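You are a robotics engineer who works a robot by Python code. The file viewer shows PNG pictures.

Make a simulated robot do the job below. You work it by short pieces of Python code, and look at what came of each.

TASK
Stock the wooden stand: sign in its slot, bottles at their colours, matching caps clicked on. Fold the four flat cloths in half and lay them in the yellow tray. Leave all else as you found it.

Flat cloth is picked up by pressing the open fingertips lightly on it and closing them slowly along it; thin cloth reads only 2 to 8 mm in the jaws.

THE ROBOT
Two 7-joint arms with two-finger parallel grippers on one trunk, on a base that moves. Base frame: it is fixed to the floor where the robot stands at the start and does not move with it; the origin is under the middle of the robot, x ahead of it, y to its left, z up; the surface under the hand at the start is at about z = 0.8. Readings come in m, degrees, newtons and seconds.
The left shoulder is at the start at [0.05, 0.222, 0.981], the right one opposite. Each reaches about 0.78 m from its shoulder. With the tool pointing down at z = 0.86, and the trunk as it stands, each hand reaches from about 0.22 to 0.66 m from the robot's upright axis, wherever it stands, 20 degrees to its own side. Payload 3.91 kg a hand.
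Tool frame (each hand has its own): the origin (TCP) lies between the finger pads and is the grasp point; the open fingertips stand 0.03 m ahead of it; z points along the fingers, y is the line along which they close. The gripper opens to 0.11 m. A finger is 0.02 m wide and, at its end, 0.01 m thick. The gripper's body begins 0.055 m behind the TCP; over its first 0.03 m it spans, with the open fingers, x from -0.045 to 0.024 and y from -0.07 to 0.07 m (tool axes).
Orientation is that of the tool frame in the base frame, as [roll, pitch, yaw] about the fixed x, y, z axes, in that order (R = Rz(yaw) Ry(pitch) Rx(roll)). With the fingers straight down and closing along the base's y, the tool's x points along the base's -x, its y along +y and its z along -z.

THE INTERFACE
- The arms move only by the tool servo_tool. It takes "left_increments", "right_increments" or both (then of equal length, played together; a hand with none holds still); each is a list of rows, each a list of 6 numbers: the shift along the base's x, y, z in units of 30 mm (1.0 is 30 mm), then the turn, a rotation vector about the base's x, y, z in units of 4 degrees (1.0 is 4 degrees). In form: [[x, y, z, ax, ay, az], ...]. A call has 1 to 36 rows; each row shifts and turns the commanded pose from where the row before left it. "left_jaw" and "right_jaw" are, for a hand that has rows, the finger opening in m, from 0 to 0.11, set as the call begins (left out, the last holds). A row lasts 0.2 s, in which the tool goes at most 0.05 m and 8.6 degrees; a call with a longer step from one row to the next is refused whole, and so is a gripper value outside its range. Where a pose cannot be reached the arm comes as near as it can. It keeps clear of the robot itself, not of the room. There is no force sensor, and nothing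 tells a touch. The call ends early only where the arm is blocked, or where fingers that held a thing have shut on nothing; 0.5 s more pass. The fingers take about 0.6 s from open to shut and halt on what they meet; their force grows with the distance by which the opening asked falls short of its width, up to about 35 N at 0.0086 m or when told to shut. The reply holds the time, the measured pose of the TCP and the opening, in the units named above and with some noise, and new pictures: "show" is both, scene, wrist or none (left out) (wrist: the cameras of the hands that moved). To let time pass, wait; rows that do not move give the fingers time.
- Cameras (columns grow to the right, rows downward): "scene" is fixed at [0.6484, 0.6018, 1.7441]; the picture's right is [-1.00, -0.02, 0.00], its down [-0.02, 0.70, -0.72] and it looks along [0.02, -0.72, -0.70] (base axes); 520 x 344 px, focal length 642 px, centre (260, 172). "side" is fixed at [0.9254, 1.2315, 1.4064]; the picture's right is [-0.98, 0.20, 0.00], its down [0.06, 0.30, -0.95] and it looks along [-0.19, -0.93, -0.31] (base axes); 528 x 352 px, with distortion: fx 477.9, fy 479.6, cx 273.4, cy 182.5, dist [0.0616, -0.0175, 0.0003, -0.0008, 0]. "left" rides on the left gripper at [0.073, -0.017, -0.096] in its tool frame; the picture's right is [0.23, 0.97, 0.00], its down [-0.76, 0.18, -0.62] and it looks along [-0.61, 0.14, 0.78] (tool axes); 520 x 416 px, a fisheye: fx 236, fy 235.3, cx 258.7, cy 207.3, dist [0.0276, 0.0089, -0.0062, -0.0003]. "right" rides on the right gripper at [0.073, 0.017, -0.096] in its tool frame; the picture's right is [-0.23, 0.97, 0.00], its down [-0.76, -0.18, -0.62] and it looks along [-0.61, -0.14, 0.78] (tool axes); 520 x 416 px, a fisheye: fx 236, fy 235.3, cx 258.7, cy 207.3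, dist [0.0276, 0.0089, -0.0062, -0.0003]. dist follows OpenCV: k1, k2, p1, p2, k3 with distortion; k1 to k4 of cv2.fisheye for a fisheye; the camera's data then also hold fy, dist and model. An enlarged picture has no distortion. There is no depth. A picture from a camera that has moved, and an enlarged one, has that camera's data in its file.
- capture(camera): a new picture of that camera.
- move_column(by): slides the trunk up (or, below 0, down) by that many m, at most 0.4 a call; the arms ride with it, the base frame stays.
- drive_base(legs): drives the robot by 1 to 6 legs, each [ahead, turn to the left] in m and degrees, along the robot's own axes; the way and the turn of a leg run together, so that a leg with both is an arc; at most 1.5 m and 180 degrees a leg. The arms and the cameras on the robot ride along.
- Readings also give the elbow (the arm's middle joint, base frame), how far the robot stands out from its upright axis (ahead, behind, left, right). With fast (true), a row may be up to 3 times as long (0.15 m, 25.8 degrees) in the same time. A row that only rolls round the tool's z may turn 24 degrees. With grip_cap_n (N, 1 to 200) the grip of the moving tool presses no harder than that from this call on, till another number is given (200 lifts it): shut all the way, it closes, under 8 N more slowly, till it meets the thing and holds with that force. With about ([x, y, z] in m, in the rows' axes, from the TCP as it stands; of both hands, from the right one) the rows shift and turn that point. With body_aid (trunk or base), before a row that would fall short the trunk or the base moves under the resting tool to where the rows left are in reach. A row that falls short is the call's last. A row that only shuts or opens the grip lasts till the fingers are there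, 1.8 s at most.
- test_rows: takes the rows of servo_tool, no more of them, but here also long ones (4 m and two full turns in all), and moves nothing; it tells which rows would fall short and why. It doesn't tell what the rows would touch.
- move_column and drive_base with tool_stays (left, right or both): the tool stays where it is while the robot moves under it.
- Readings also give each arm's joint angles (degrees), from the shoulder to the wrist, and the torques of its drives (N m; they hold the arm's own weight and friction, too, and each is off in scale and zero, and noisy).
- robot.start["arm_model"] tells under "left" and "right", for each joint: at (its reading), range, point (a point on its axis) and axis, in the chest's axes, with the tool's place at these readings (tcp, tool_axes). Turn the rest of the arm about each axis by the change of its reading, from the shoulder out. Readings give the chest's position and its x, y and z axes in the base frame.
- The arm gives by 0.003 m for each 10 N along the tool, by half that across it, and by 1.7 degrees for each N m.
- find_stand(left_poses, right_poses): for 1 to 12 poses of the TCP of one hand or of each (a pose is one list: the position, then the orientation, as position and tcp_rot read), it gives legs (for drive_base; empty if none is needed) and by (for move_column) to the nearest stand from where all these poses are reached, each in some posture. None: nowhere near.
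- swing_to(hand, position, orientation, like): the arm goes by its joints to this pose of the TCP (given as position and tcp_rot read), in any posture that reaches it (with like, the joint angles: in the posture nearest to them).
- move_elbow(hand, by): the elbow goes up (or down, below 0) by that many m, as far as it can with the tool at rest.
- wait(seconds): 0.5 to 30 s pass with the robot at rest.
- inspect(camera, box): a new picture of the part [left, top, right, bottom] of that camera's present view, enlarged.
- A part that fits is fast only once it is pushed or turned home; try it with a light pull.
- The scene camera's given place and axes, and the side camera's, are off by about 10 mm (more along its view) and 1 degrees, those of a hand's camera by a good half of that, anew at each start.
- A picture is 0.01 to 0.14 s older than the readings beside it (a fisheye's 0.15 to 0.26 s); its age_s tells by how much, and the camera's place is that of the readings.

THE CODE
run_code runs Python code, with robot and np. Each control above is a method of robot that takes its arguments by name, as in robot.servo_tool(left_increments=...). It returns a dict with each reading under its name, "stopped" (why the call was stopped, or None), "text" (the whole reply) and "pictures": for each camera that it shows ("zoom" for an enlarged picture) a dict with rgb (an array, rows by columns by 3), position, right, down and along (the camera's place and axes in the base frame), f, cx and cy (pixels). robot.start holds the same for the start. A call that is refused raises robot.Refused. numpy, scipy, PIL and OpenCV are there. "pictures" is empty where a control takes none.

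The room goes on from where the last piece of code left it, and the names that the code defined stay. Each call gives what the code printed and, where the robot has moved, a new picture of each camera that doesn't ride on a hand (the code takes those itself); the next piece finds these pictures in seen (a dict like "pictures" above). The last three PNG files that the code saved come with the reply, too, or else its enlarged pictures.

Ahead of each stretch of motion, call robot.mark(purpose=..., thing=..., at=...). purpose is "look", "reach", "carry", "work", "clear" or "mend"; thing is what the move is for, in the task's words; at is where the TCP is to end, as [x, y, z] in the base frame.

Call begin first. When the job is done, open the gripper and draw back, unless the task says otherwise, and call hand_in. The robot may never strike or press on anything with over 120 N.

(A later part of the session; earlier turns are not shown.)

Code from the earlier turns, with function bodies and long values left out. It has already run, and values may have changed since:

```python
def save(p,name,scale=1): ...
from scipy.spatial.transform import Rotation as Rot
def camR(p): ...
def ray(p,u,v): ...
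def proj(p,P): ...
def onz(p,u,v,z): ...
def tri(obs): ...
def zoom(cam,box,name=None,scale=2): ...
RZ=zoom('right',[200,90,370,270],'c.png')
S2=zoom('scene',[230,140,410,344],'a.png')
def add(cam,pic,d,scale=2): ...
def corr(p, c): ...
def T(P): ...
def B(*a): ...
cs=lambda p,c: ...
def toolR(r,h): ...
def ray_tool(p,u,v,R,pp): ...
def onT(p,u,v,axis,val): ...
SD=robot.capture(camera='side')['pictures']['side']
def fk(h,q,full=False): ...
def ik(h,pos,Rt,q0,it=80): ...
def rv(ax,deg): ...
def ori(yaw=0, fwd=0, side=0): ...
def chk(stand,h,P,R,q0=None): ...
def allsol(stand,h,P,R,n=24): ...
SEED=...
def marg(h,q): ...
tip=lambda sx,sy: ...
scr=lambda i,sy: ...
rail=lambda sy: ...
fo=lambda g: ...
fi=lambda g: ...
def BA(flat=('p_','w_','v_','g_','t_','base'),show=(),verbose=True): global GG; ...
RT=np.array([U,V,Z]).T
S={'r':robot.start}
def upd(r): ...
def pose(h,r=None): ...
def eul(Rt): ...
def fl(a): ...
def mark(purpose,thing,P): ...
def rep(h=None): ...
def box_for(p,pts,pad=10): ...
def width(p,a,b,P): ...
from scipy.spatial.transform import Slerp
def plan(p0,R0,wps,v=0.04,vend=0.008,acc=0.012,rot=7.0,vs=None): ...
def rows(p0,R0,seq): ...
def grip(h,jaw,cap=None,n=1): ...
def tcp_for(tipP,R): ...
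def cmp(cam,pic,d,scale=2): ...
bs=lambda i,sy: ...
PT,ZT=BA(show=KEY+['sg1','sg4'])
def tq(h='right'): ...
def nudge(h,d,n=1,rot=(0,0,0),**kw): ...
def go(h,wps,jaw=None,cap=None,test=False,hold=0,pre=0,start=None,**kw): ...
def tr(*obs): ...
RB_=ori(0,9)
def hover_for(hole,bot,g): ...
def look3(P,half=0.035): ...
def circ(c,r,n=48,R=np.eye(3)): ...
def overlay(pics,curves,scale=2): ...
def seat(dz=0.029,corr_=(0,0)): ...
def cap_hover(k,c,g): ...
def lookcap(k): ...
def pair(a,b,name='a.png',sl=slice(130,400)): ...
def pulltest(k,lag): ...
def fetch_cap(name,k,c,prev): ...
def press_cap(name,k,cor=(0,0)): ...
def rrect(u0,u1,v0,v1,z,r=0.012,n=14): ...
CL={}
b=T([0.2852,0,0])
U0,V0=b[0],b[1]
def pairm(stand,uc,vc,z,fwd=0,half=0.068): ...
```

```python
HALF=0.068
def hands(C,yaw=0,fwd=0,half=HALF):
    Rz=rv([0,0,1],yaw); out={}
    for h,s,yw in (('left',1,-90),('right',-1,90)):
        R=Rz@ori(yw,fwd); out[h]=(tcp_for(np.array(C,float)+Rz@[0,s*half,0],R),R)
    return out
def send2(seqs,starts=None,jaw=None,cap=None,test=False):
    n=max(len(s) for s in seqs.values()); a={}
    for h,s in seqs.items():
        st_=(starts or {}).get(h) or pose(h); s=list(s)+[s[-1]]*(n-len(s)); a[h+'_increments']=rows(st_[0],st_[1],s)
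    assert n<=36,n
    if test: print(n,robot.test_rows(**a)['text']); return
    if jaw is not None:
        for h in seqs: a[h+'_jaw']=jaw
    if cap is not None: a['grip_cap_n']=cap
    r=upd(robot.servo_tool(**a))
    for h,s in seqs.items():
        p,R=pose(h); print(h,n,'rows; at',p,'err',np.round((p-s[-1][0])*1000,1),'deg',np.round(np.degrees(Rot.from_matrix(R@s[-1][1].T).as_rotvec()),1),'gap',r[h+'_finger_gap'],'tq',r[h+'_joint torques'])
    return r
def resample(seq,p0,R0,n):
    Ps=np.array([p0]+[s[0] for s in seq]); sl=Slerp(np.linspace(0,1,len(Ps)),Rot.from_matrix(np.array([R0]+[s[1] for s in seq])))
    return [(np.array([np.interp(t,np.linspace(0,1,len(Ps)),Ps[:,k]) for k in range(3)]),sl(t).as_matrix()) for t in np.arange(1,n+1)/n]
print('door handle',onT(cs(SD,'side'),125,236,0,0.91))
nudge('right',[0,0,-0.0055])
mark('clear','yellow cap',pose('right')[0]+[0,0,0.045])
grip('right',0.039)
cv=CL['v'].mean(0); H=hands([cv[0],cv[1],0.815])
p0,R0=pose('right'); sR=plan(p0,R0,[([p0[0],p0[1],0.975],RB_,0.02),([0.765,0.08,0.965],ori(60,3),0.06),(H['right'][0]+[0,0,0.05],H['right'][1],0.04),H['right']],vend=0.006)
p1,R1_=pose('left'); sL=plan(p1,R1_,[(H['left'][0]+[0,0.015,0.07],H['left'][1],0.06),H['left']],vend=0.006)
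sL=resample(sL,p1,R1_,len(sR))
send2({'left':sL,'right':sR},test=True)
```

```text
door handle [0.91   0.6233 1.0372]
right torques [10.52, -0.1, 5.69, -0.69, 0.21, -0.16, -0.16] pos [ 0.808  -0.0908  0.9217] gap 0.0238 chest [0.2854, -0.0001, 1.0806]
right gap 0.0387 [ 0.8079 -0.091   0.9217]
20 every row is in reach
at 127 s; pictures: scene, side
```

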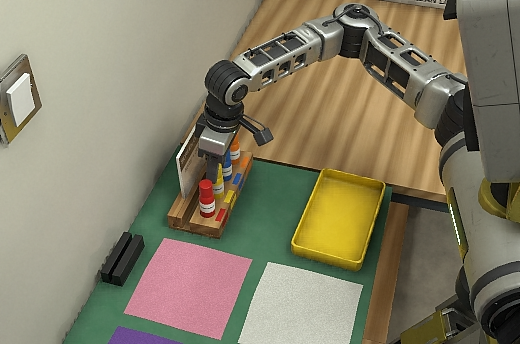

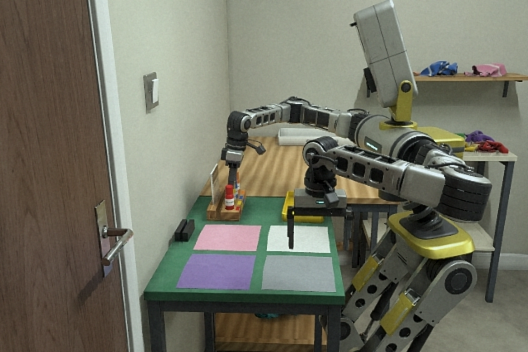

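```python
mark('reach','purple cloth',[cv[0],cv[1],0.8285])
send2({'left':sL,'right':sR},jaw=0.042)
LA=zoom('left',[110,20,410,250],'a.png')
RA=zoom('right',[110,20,410,250],'b.png')
DA=zoom('side',[160,190,280,300],'c.png')
```

```text
left 20 rows; at [0.7952 0.3858 0.8445] err [-0.8  0.1 -0.5] deg [ 0.1 -0.2  0.2] gap 0.042 tq [17.94, -0.12, 5.5, -0.31, -0.09, 0.05, 0.09]
right 20 rows; at [0.7956 0.2497 0.8445] err [-0.4  0.1 -0.5] deg [0.2 0.  0.2] gap 0.0418 tq [15.11, 0.48, 3.24, -0.56, -0.2, 0.07, -0.13]
at 132 s; pictures: scene, side, a.png, b.png, c.png
```

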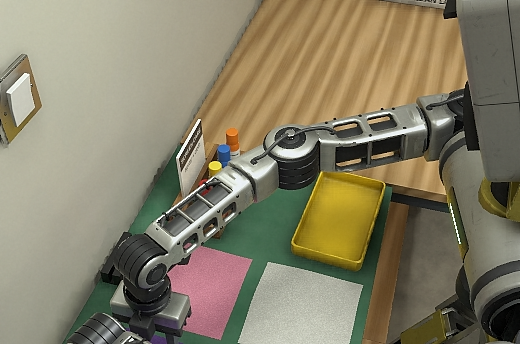

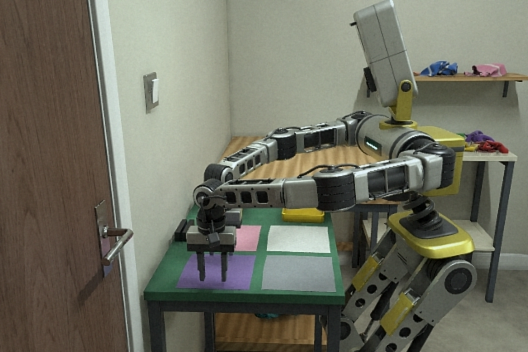

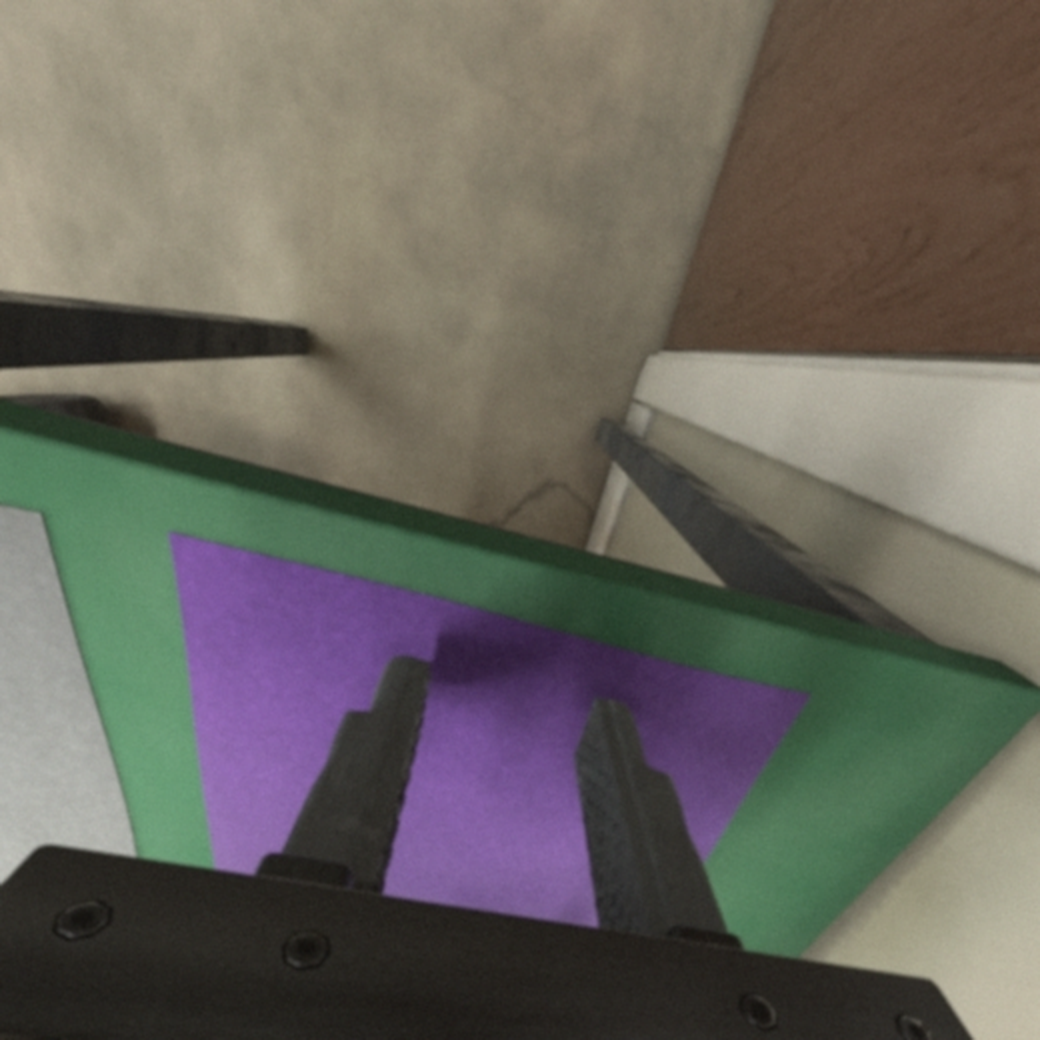

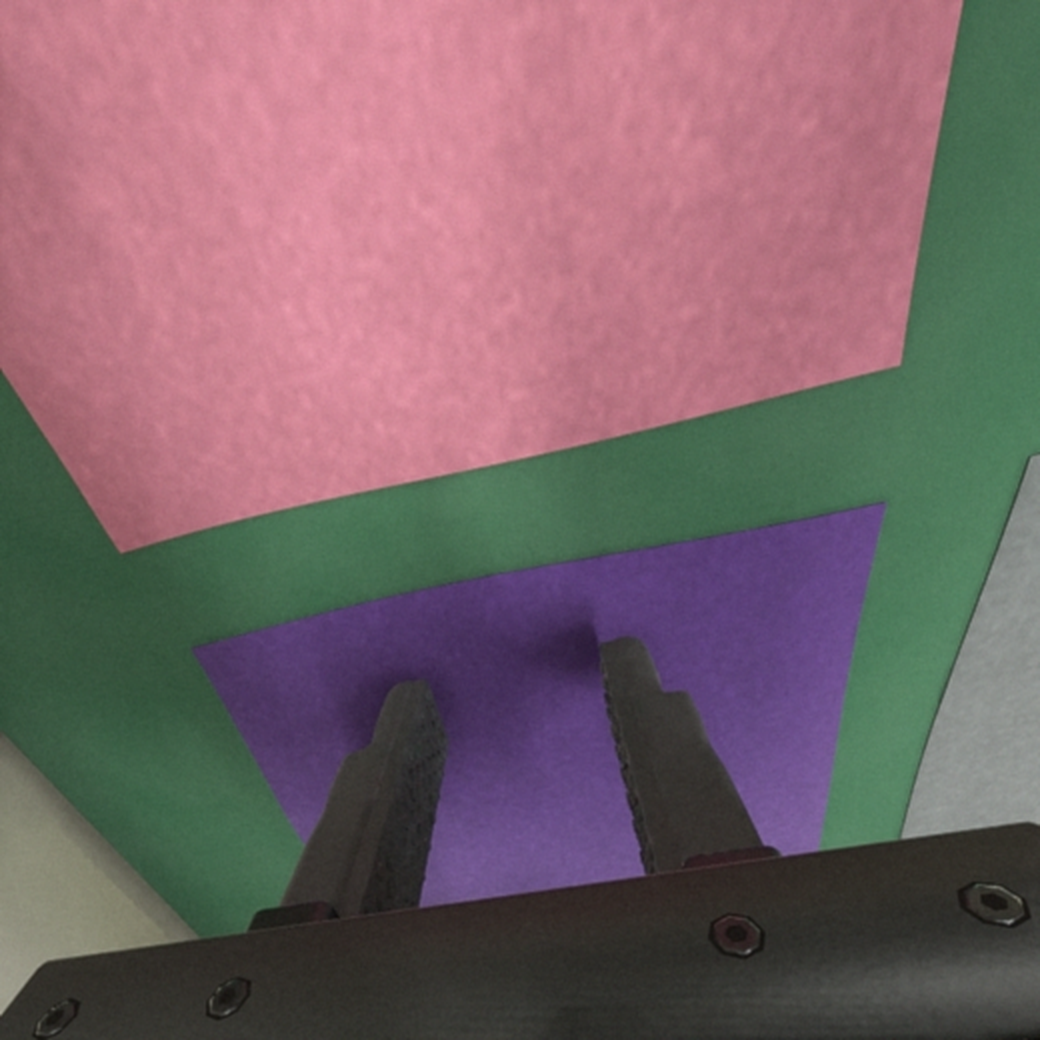

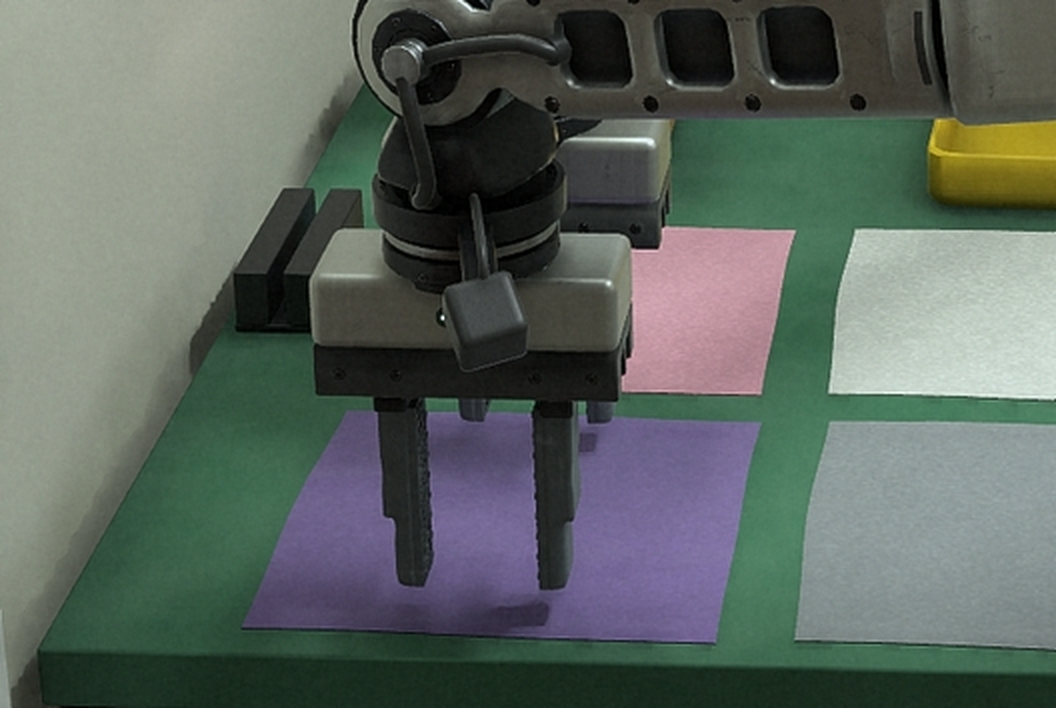

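```python
pl_=cs(LA,'left'); pr_=cs(RA,'right')
a,b_=T(onz(pl_,170/2,532/2,0.8003)),T(onz(pl_,812/2,694/2,0.8003)); print('left sees',a,b_,(a+b_)/2); uL=(a+b_)[0]/2
a,b_=T(onz(pr_,886/2,502/2,0.8003)),T(onz(pr_,192/2,648/2,0.8003)); print('right sees',a,b_,(a+b_)/2); uR=(a+b_)[0]/2
def nudge2(dL,dR=None,n=1,**kw):
    dR=dL if dR is None else dR
    r=upd(robot.servo_tool(left_increments=[fl(RT@np.array(dL,float)/0.03/n)+[0,0,0]]*n,right_increments=[fl(RT@np.array(dR,float)/0.03/n)+[0,0,0]]*n,**kw)); tq('left'); tq('right'); return r
dL=np.clip(uL-pose('left')[0][0],-0.003,0.003); dR=np.clip(uR-pose('right')[0][0],-0.003,0.003); print(dL,dR)
r=nudge2([dL,0,-0.0165],[dR,0,-0.0165],n=4)
```

```text
left sees [0.7086 0.4069 0.8003] [0.8827 0.4042 0.8003] [0.7957 0.4056 0.8003]
right sees [0.7059 0.2276 0.8003] [0.8802 0.2251 0.8003] [0.793  0.2263 0.8003]
0.0005207099361521639 -0.002526679640415308
left torques [14.61, -1.38, 5.43, -0.24, 0.03, -0.03, 0.03] pos [0.7961 0.3863 0.8312] gap 0.042 chest [0.2844, -0.0001, 1.0822]
right torques [11.99, 0.03, 2.4, -0.49, -0.06, 0.11, -0.06] pos [0.7937 0.2495 0.8312] gap 0.0418 chest [0.2844, -0.0001, 1.0822]
at 133 s; pictures: scene, side
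```

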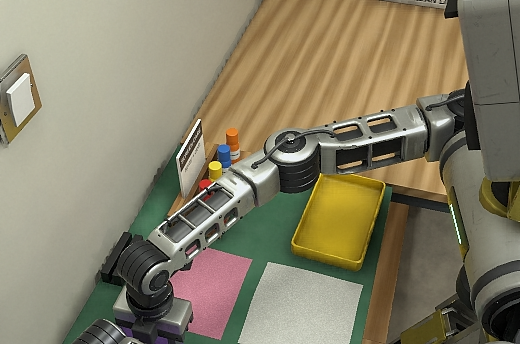

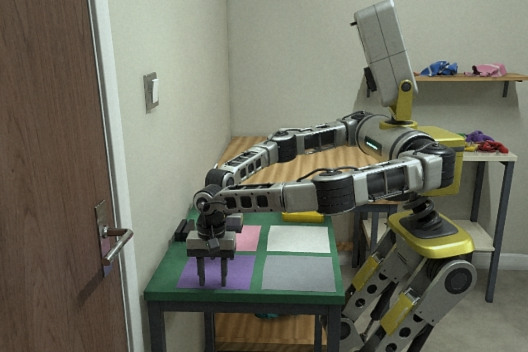

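```python
mark('work','purple cloth',[cv[0],cv[1],0.831])
t0=S['r']['t']
r=nudge2([0,0,0],n=1,left_jaw=0.0,right_jaw=0.0,grip_cap_n=7); print(r['t']-t0)
LA=zoom('left',[160,60,360,230],'a.png')
RA=zoom('right',[160,60,360,230],'b.png')
DA=zoom('side',[165,225,265,300],'c.png')
```

```text
left torques [15.76, -0.99, 5.5, -0.41, -0.09, 0.36, 0.12] pos [0.7959 0.386  0.8311] gap 0.0022 chest [0.2843, -0.0001, 1.082]
right torques [12.84, -0.58, 2.36, -0.96, -0.14, 0.22, -0.18] pos [0.793  0.2501 0.8312] gap 0.002 chest [0.2843, -0.0001, 1.082]
3.1999999999999886
at 136 s; pictures: scene, side, a.png, b.png, c.png
```

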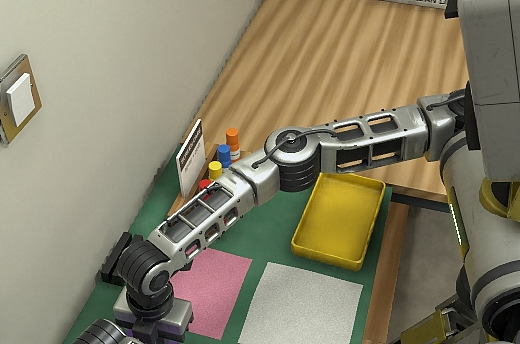

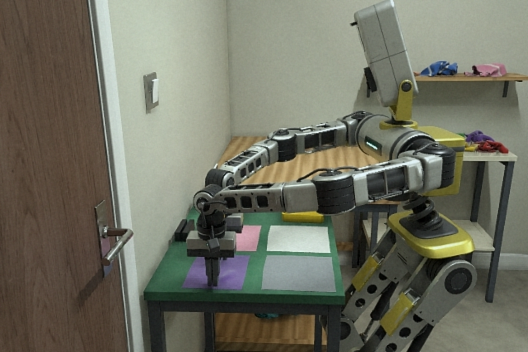

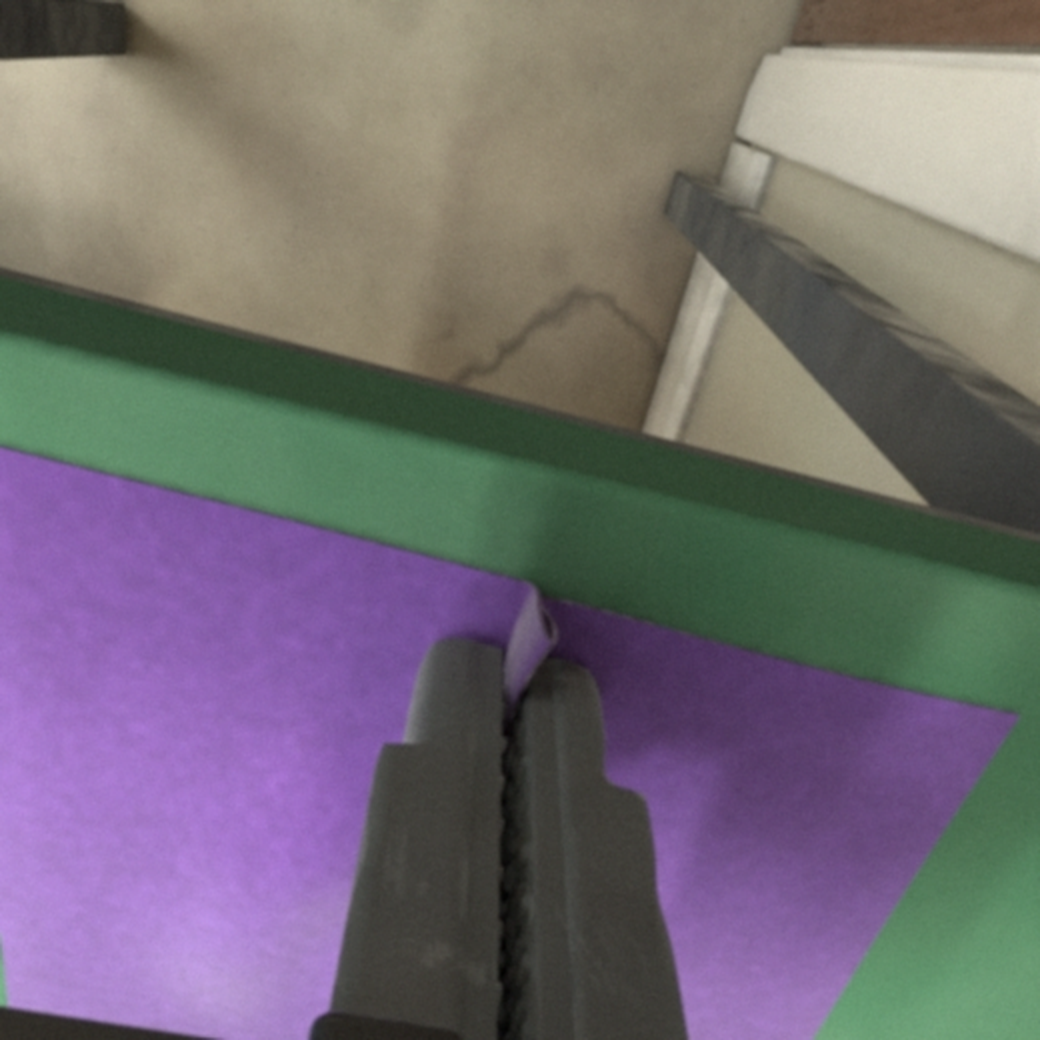

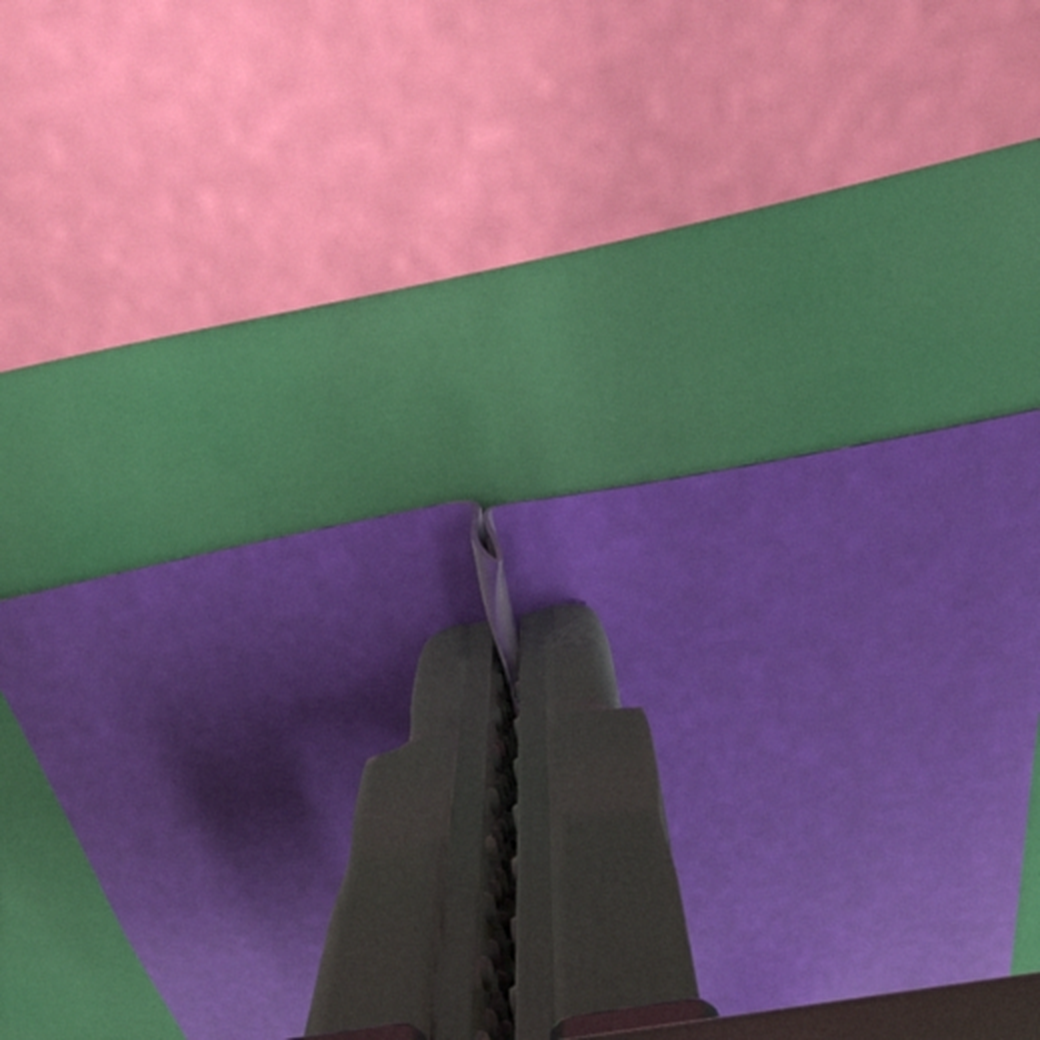

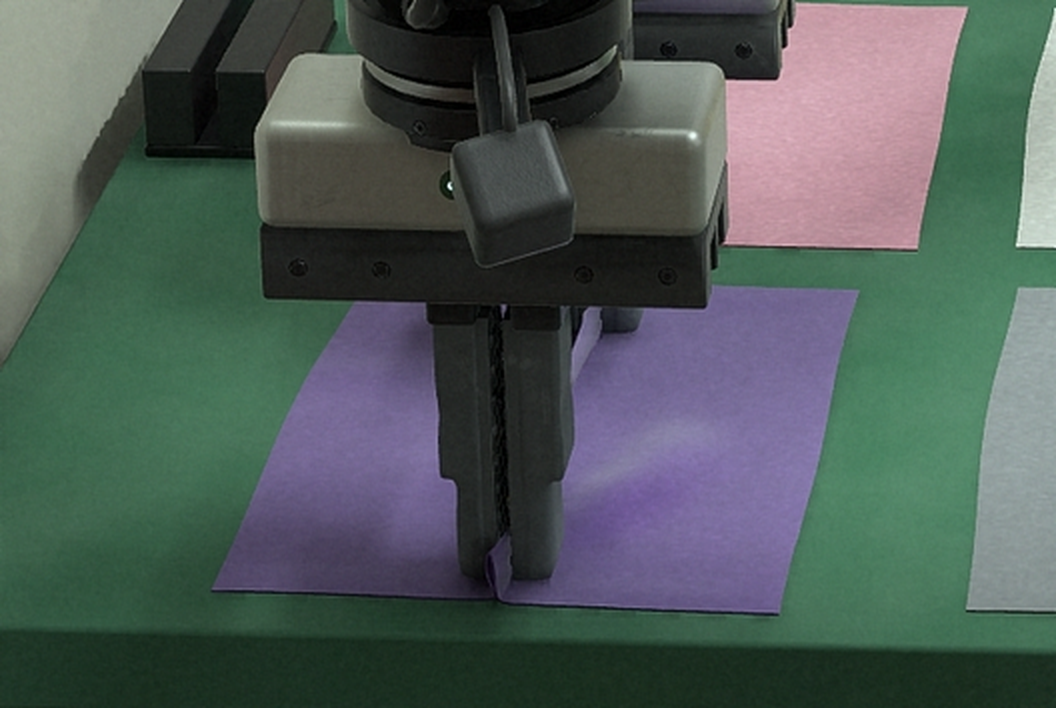

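```python
def pairstate():
    tips={h:pose(h)[0]+0.03*pose(h)[1][:,2] for h in('left','right')}
    return tips
def pairplan(C0,y0,f0,wps,**kw):
    Rp=lambda y,f:rv([0,0,1],y)@rv([0,1,0],-f)
    return plan(C0,Rp(y0,f0),[(w[0],Rp(w[1],w[2]))+tuple(w[3:]) for w in wps],**kw)
def pairseq(seq,half):
    out={'left':[],'right':[]}
    for C,Rp in seq:
        for h,s,yw in (('left',1,-90),('right',-1,90)):
            R=Rp@ori(yw); out[h].append((tcp_for(C+Rp@[0,s*half,0],R),R))
    return out
tp=pairstate(); C=(tp['left']+tp['right'])/2; half=np.linalg.norm(tp['left']-tp['right'])/2; print(C,half)
seq=pairplan(C,0,0,[(C+[0,0,0.105],0,0)],v=0.02,vend=0.008,vs=0.003)
starts={h:(pose(h)[0]-[0,0,0.003],pose(h)[1]) for h in('left','right')}
send2(pairseq(seq,half-0.0003),starts=starts,cap=15)
DA=zoom('side',[165,200,265,300],'c.png')
LA=zoom('left',[160,60,360,230],'a.png')
RA=zoom('right',[160,60,360,230],'b.png')
```

```text
[0.7945 0.3182 0.8012] 0.06798356258278002
left 7 rows; at [0.7949 0.386  0.9371] err [0.4 0.1 0.9] deg [ 0.1  0.3 -0.3] gap 0.002 tq [17.26, -1.25, 6.08, -0.04, -0.01, 0.09, 0.1]
right 7 rows; at [0.7947 0.2502 0.9363] err [ 0.2 -0.3  0.1] deg [ 0.2  0.1 -0.3] gap 0.002 tq [15.04, 0.48, 3.11, -1.04, -0.04, 0.07, -0.16]
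at 139 s; pictures: scene, side, c.png, a.png, b.png
```

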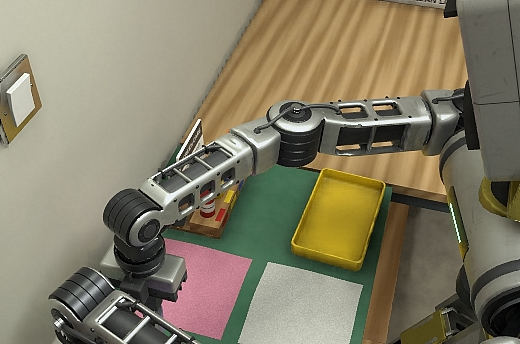

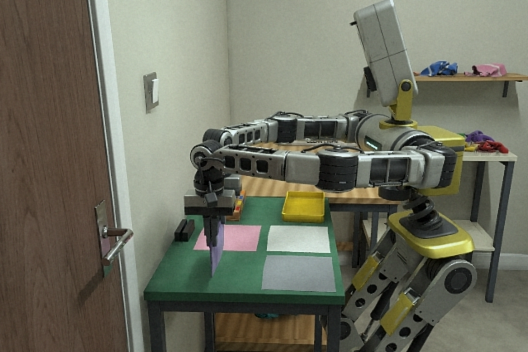

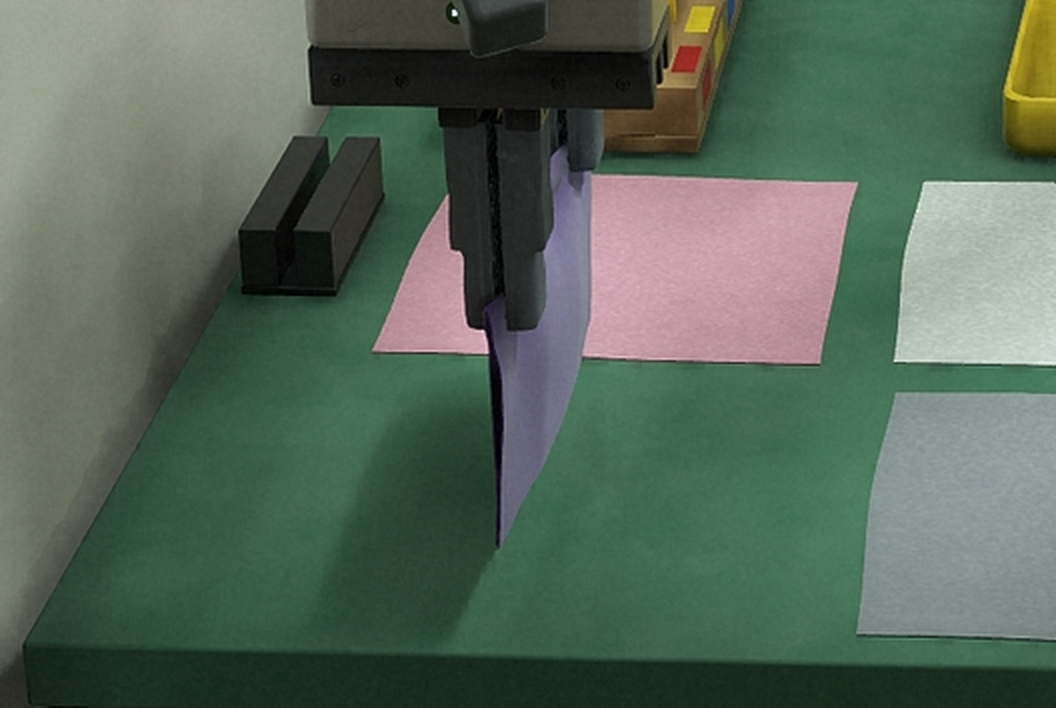

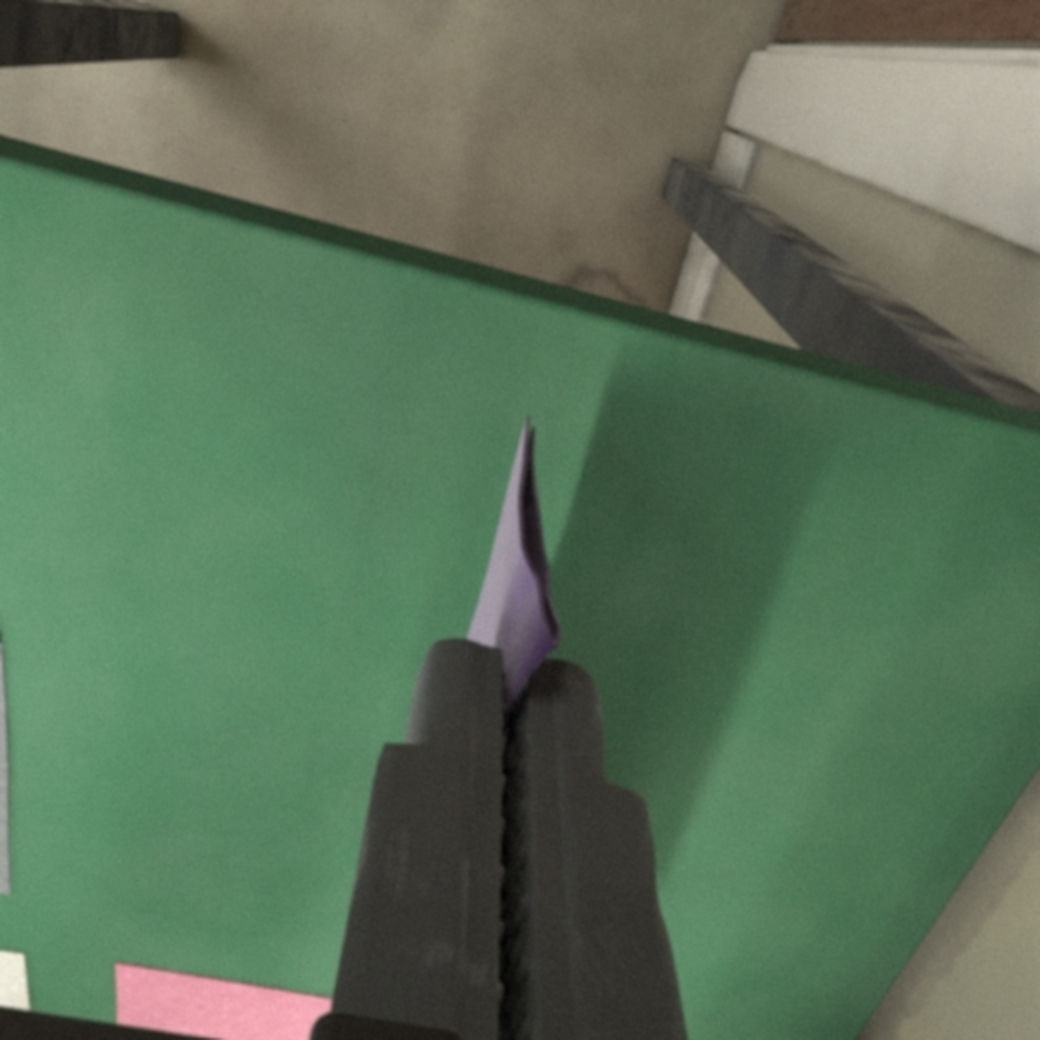

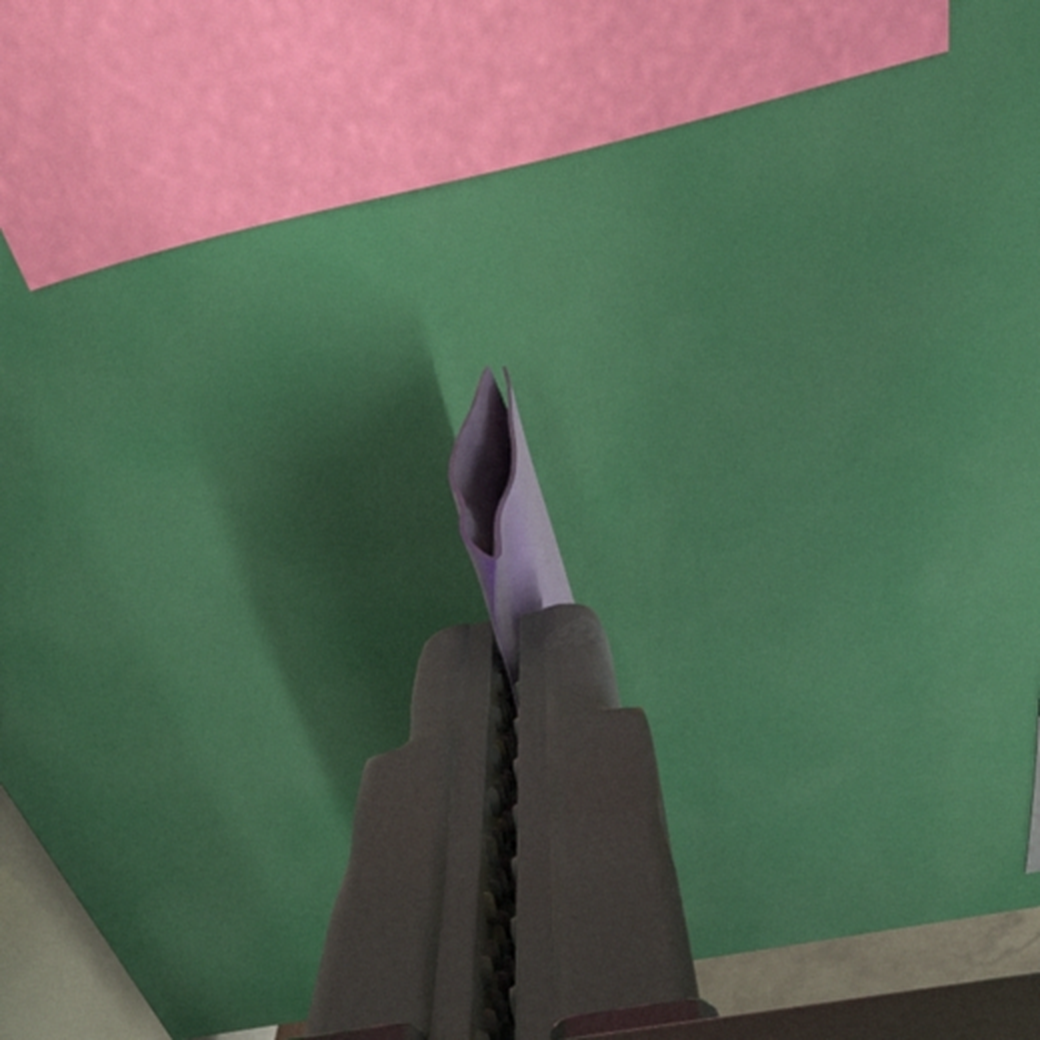

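```python
print('hang bottom',onT(cs(DA,'side'),497/2,547/2,1,0.407))
def basepose():
    r=S['r']; c=T(r['chest position']); x=RT.T@np.array(r['chest axes'][0]); return c[0],c[1],np.degrees(np.arctan2(x[1],x[0]))
def preturn(C,d):
    u0,v0,_=basepose(); o=np.array([u0,v0,0]); return o+rv([0,0,1],d)@(np.array(C)-o)
HD_LAY=-9; LAY0=np.array([0.524,-0.114,0.93])
dturn=HD_LAY-basepose()[2]; Cpre=preturn(LAY0,-dturn); print(dturn,Cpre)
tp=pairstate(); C=(tp['left']+tp['right'])/2; half=0.0677
seq=pairplan(C,0,0,[([0.76,0.27,0.93],3,0,0.04),(Cpre,-dturn,-5)],v=0.04,vend=0.008)
sq=pairseq(seq,half); send2(sq,test=True)
```

```text
hang bottom [0.7989 0.407  0.8313]
-23.3 [ 0.5768 -0.001   0.93  ]
13 every row is in reach
at 139 s; pictures: scene, side
```

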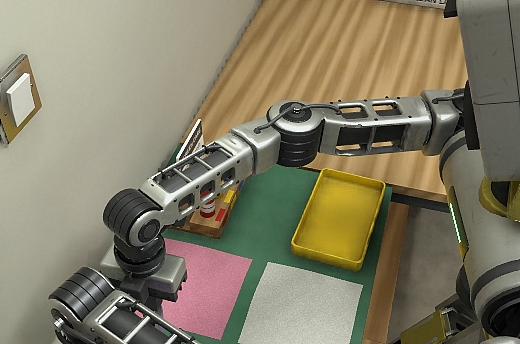

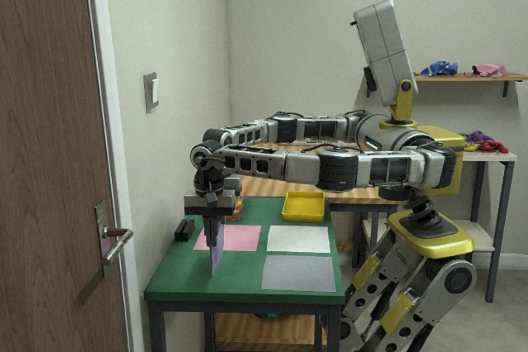

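```python
mark('carry','purple cloth',[0.61,-0.114,0.843])
send2(sq)
upd(robot.drive_base(legs=[[0,float(dturn)]])); print(basepose()); rep(); print(pairstate())
DA=zoom('side',[255,150,355,235],'c.png')
LA=zoom('left',[110,20,410,250],'a.png')
RA=zoom('right',[110,20,410,250],'b.png')
```

```text
left 13 rows; at [0.5519 0.0622 0.9592] err [-0.5 -0.  -0.7] deg [-0.1 -0.3  0. ] gap 0.002 tq [10.71, 2.2, 6.6, -1.54, 0.1, 0.11, 0.01]
right 13 rows; at [ 0.6057 -0.0618  0.9599] err [-0.2  0.4  0. ] deg [0.1 0.  0. ] gap 0.002 tq [8.06, -0.41, 4.32, -2.11, 0.06, -0.13, -0.17]
(np.float64(0.27556337411084136), np.float64(0.07034342079148877), np.float64(-9.103983210186325))
left [ 0.5255 -0.0474  0.9594] z [-0.084 -0.003 -0.996] y [ 0.996 -0.002 -0.084] gap 0.002 [108.4, 1.4, -91.6, 106.8, 111.8, -81.7, 22.7]
right [ 0.5253 -0.1824  0.9596] z [-0.087  0.    -0.996] y [-0.996  0.002  0.087] gap 0.002 [98.5, 62.0, -82.7, 134.7, 107.9, -99.7, -24.5]
t 143.3 base [0.2845, 0.0001, -23.3] chest [0.2844, 0.0001, 1.0806]
{'left': array([ 0.523 , -0.0475,  0.9295]), 'right': array([ 0.5227, -0.1824,  0.9297])}
at 144 s; pictures: scene, side, c.png, a.png, b.png
```

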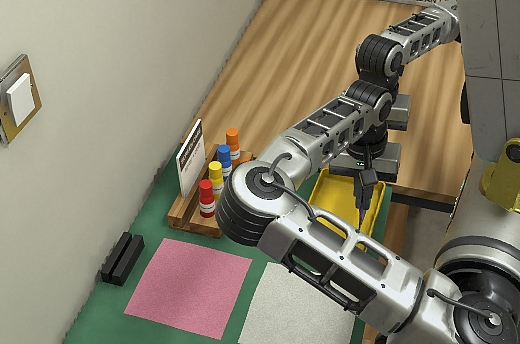

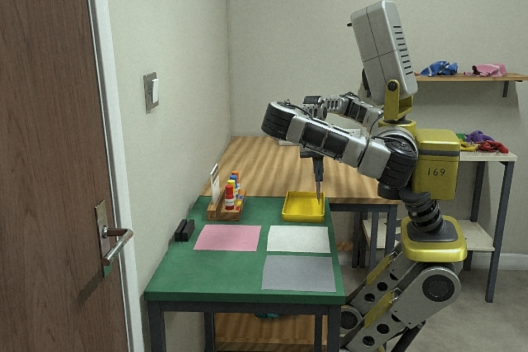

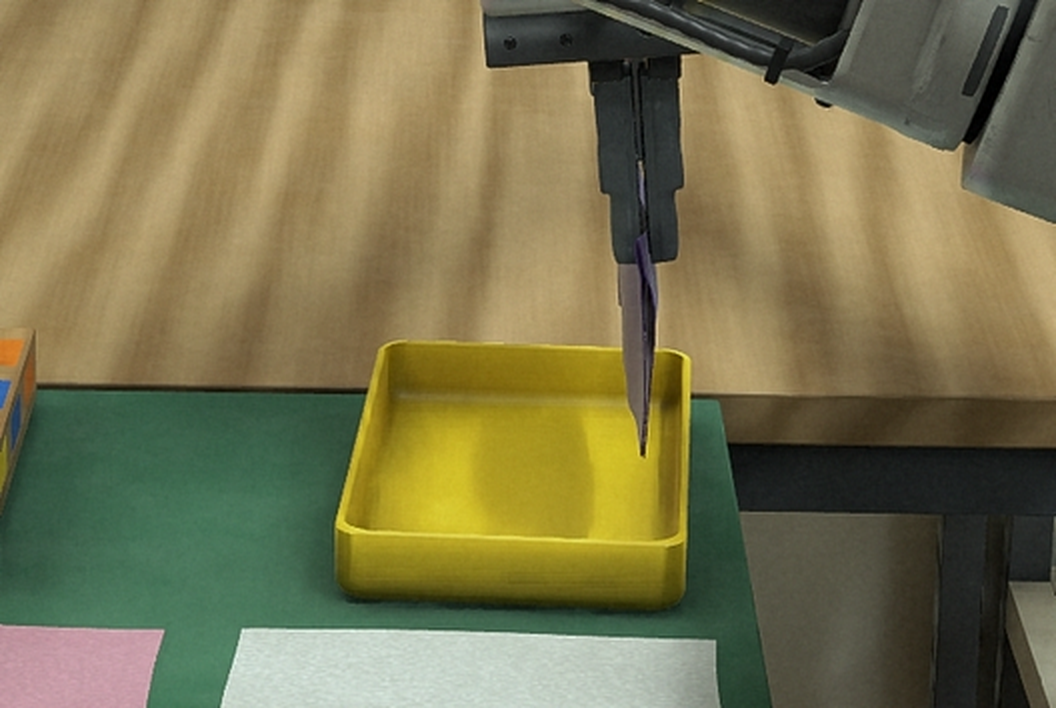

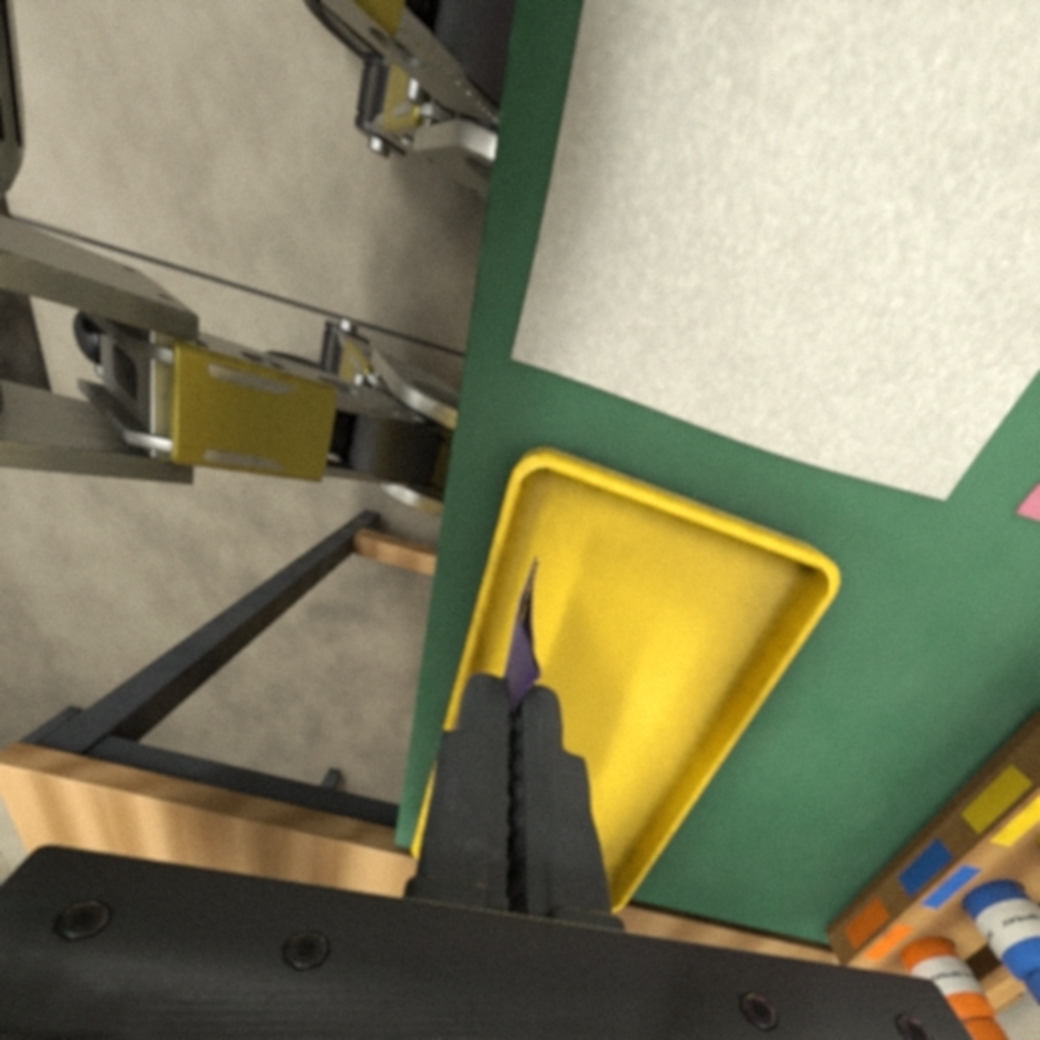

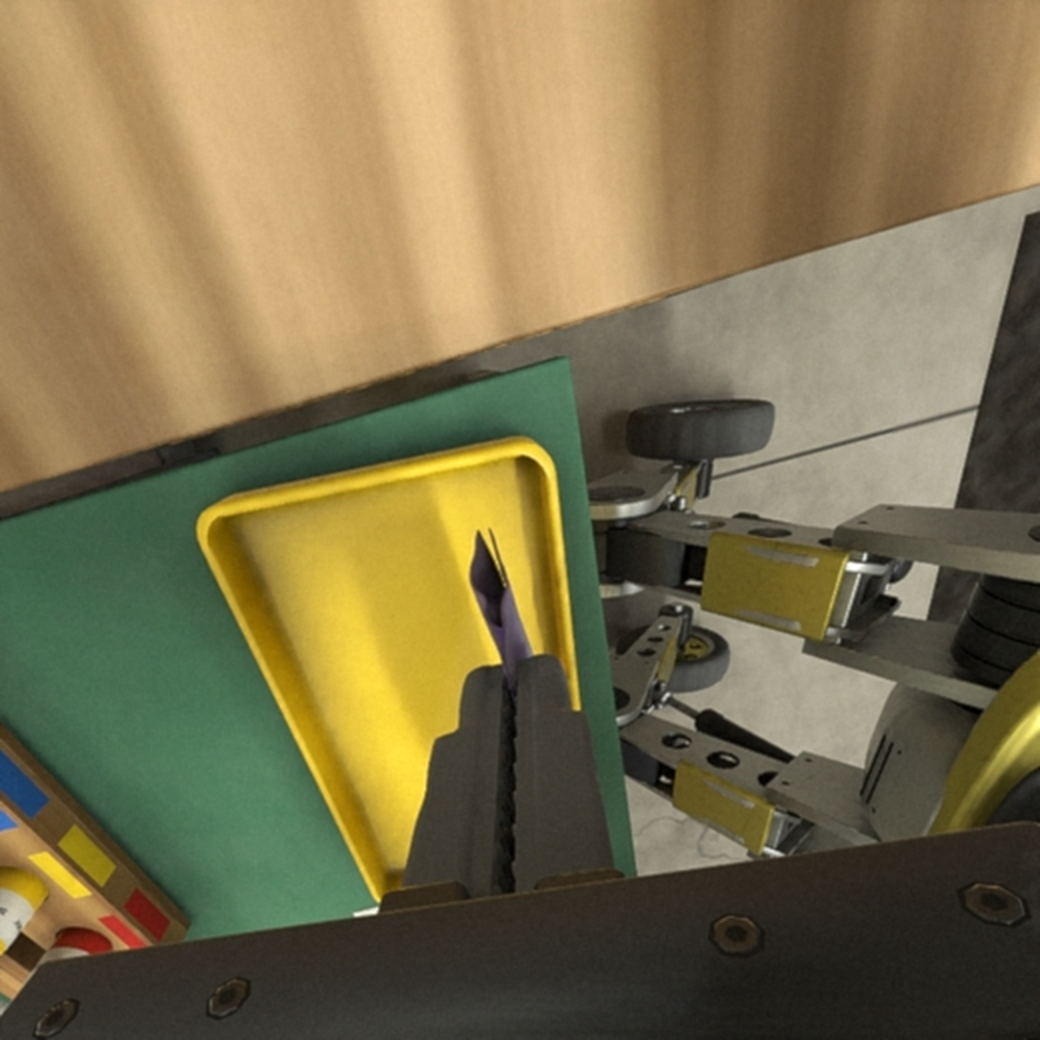

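```python
def lay_seq(C,y0,f0,zf,du=0.0,vv=-0.114,L=0.076):
    return pairplan(C,y0,f0,[([0.517+du,vv,zf+L+0.008],0,-8,0.012),([0.536+du,vv,zf+L-0.007],0,-14,0.012),([0.561+du,vv,zf+L-0.029],0,-22,0.012),([0.582+du,vv,zf+0.026],0,-28,0.008),([0.593+du,vv,zf+0.015],0,-30)],v=0.016,vend=0.006)
tp=pairstate(); C=(tp['left']+tp['right'])/2
sq=pairseq(lay_seq(C,0,-5,0.802),half); send2(sq,test=True)
send2(sq)
DA=zoom('side',[265,165,345,235],'c.png')
LA=zoom('left',[110,20,410,250],'a.png')
RA=zoom('right',[110,20,410,250],'b.png')
```

```text
10 every row is in reach
left 10 rows; at [ 0.6075 -0.0461  0.8426] err [-0.5  0.2 -0.4] deg [-0.1 -0.1 -0.1] gap 0.002 tq [15.01, -0.34, 6.72, 1.08, 0.46, 0.03, 0.1]
right 10 rows; at [ 0.6084 -0.1817  0.8427] err [ 0.4 -0.  -0.3] deg [-0.  -0.1 -0.1] gap 0.002 tq [11.63, 1.15, 5.34, 0.21, 0.19, -0.46, -0.12]
at 146 s; pictures: scene, side, c.png, a.png, b.png
```

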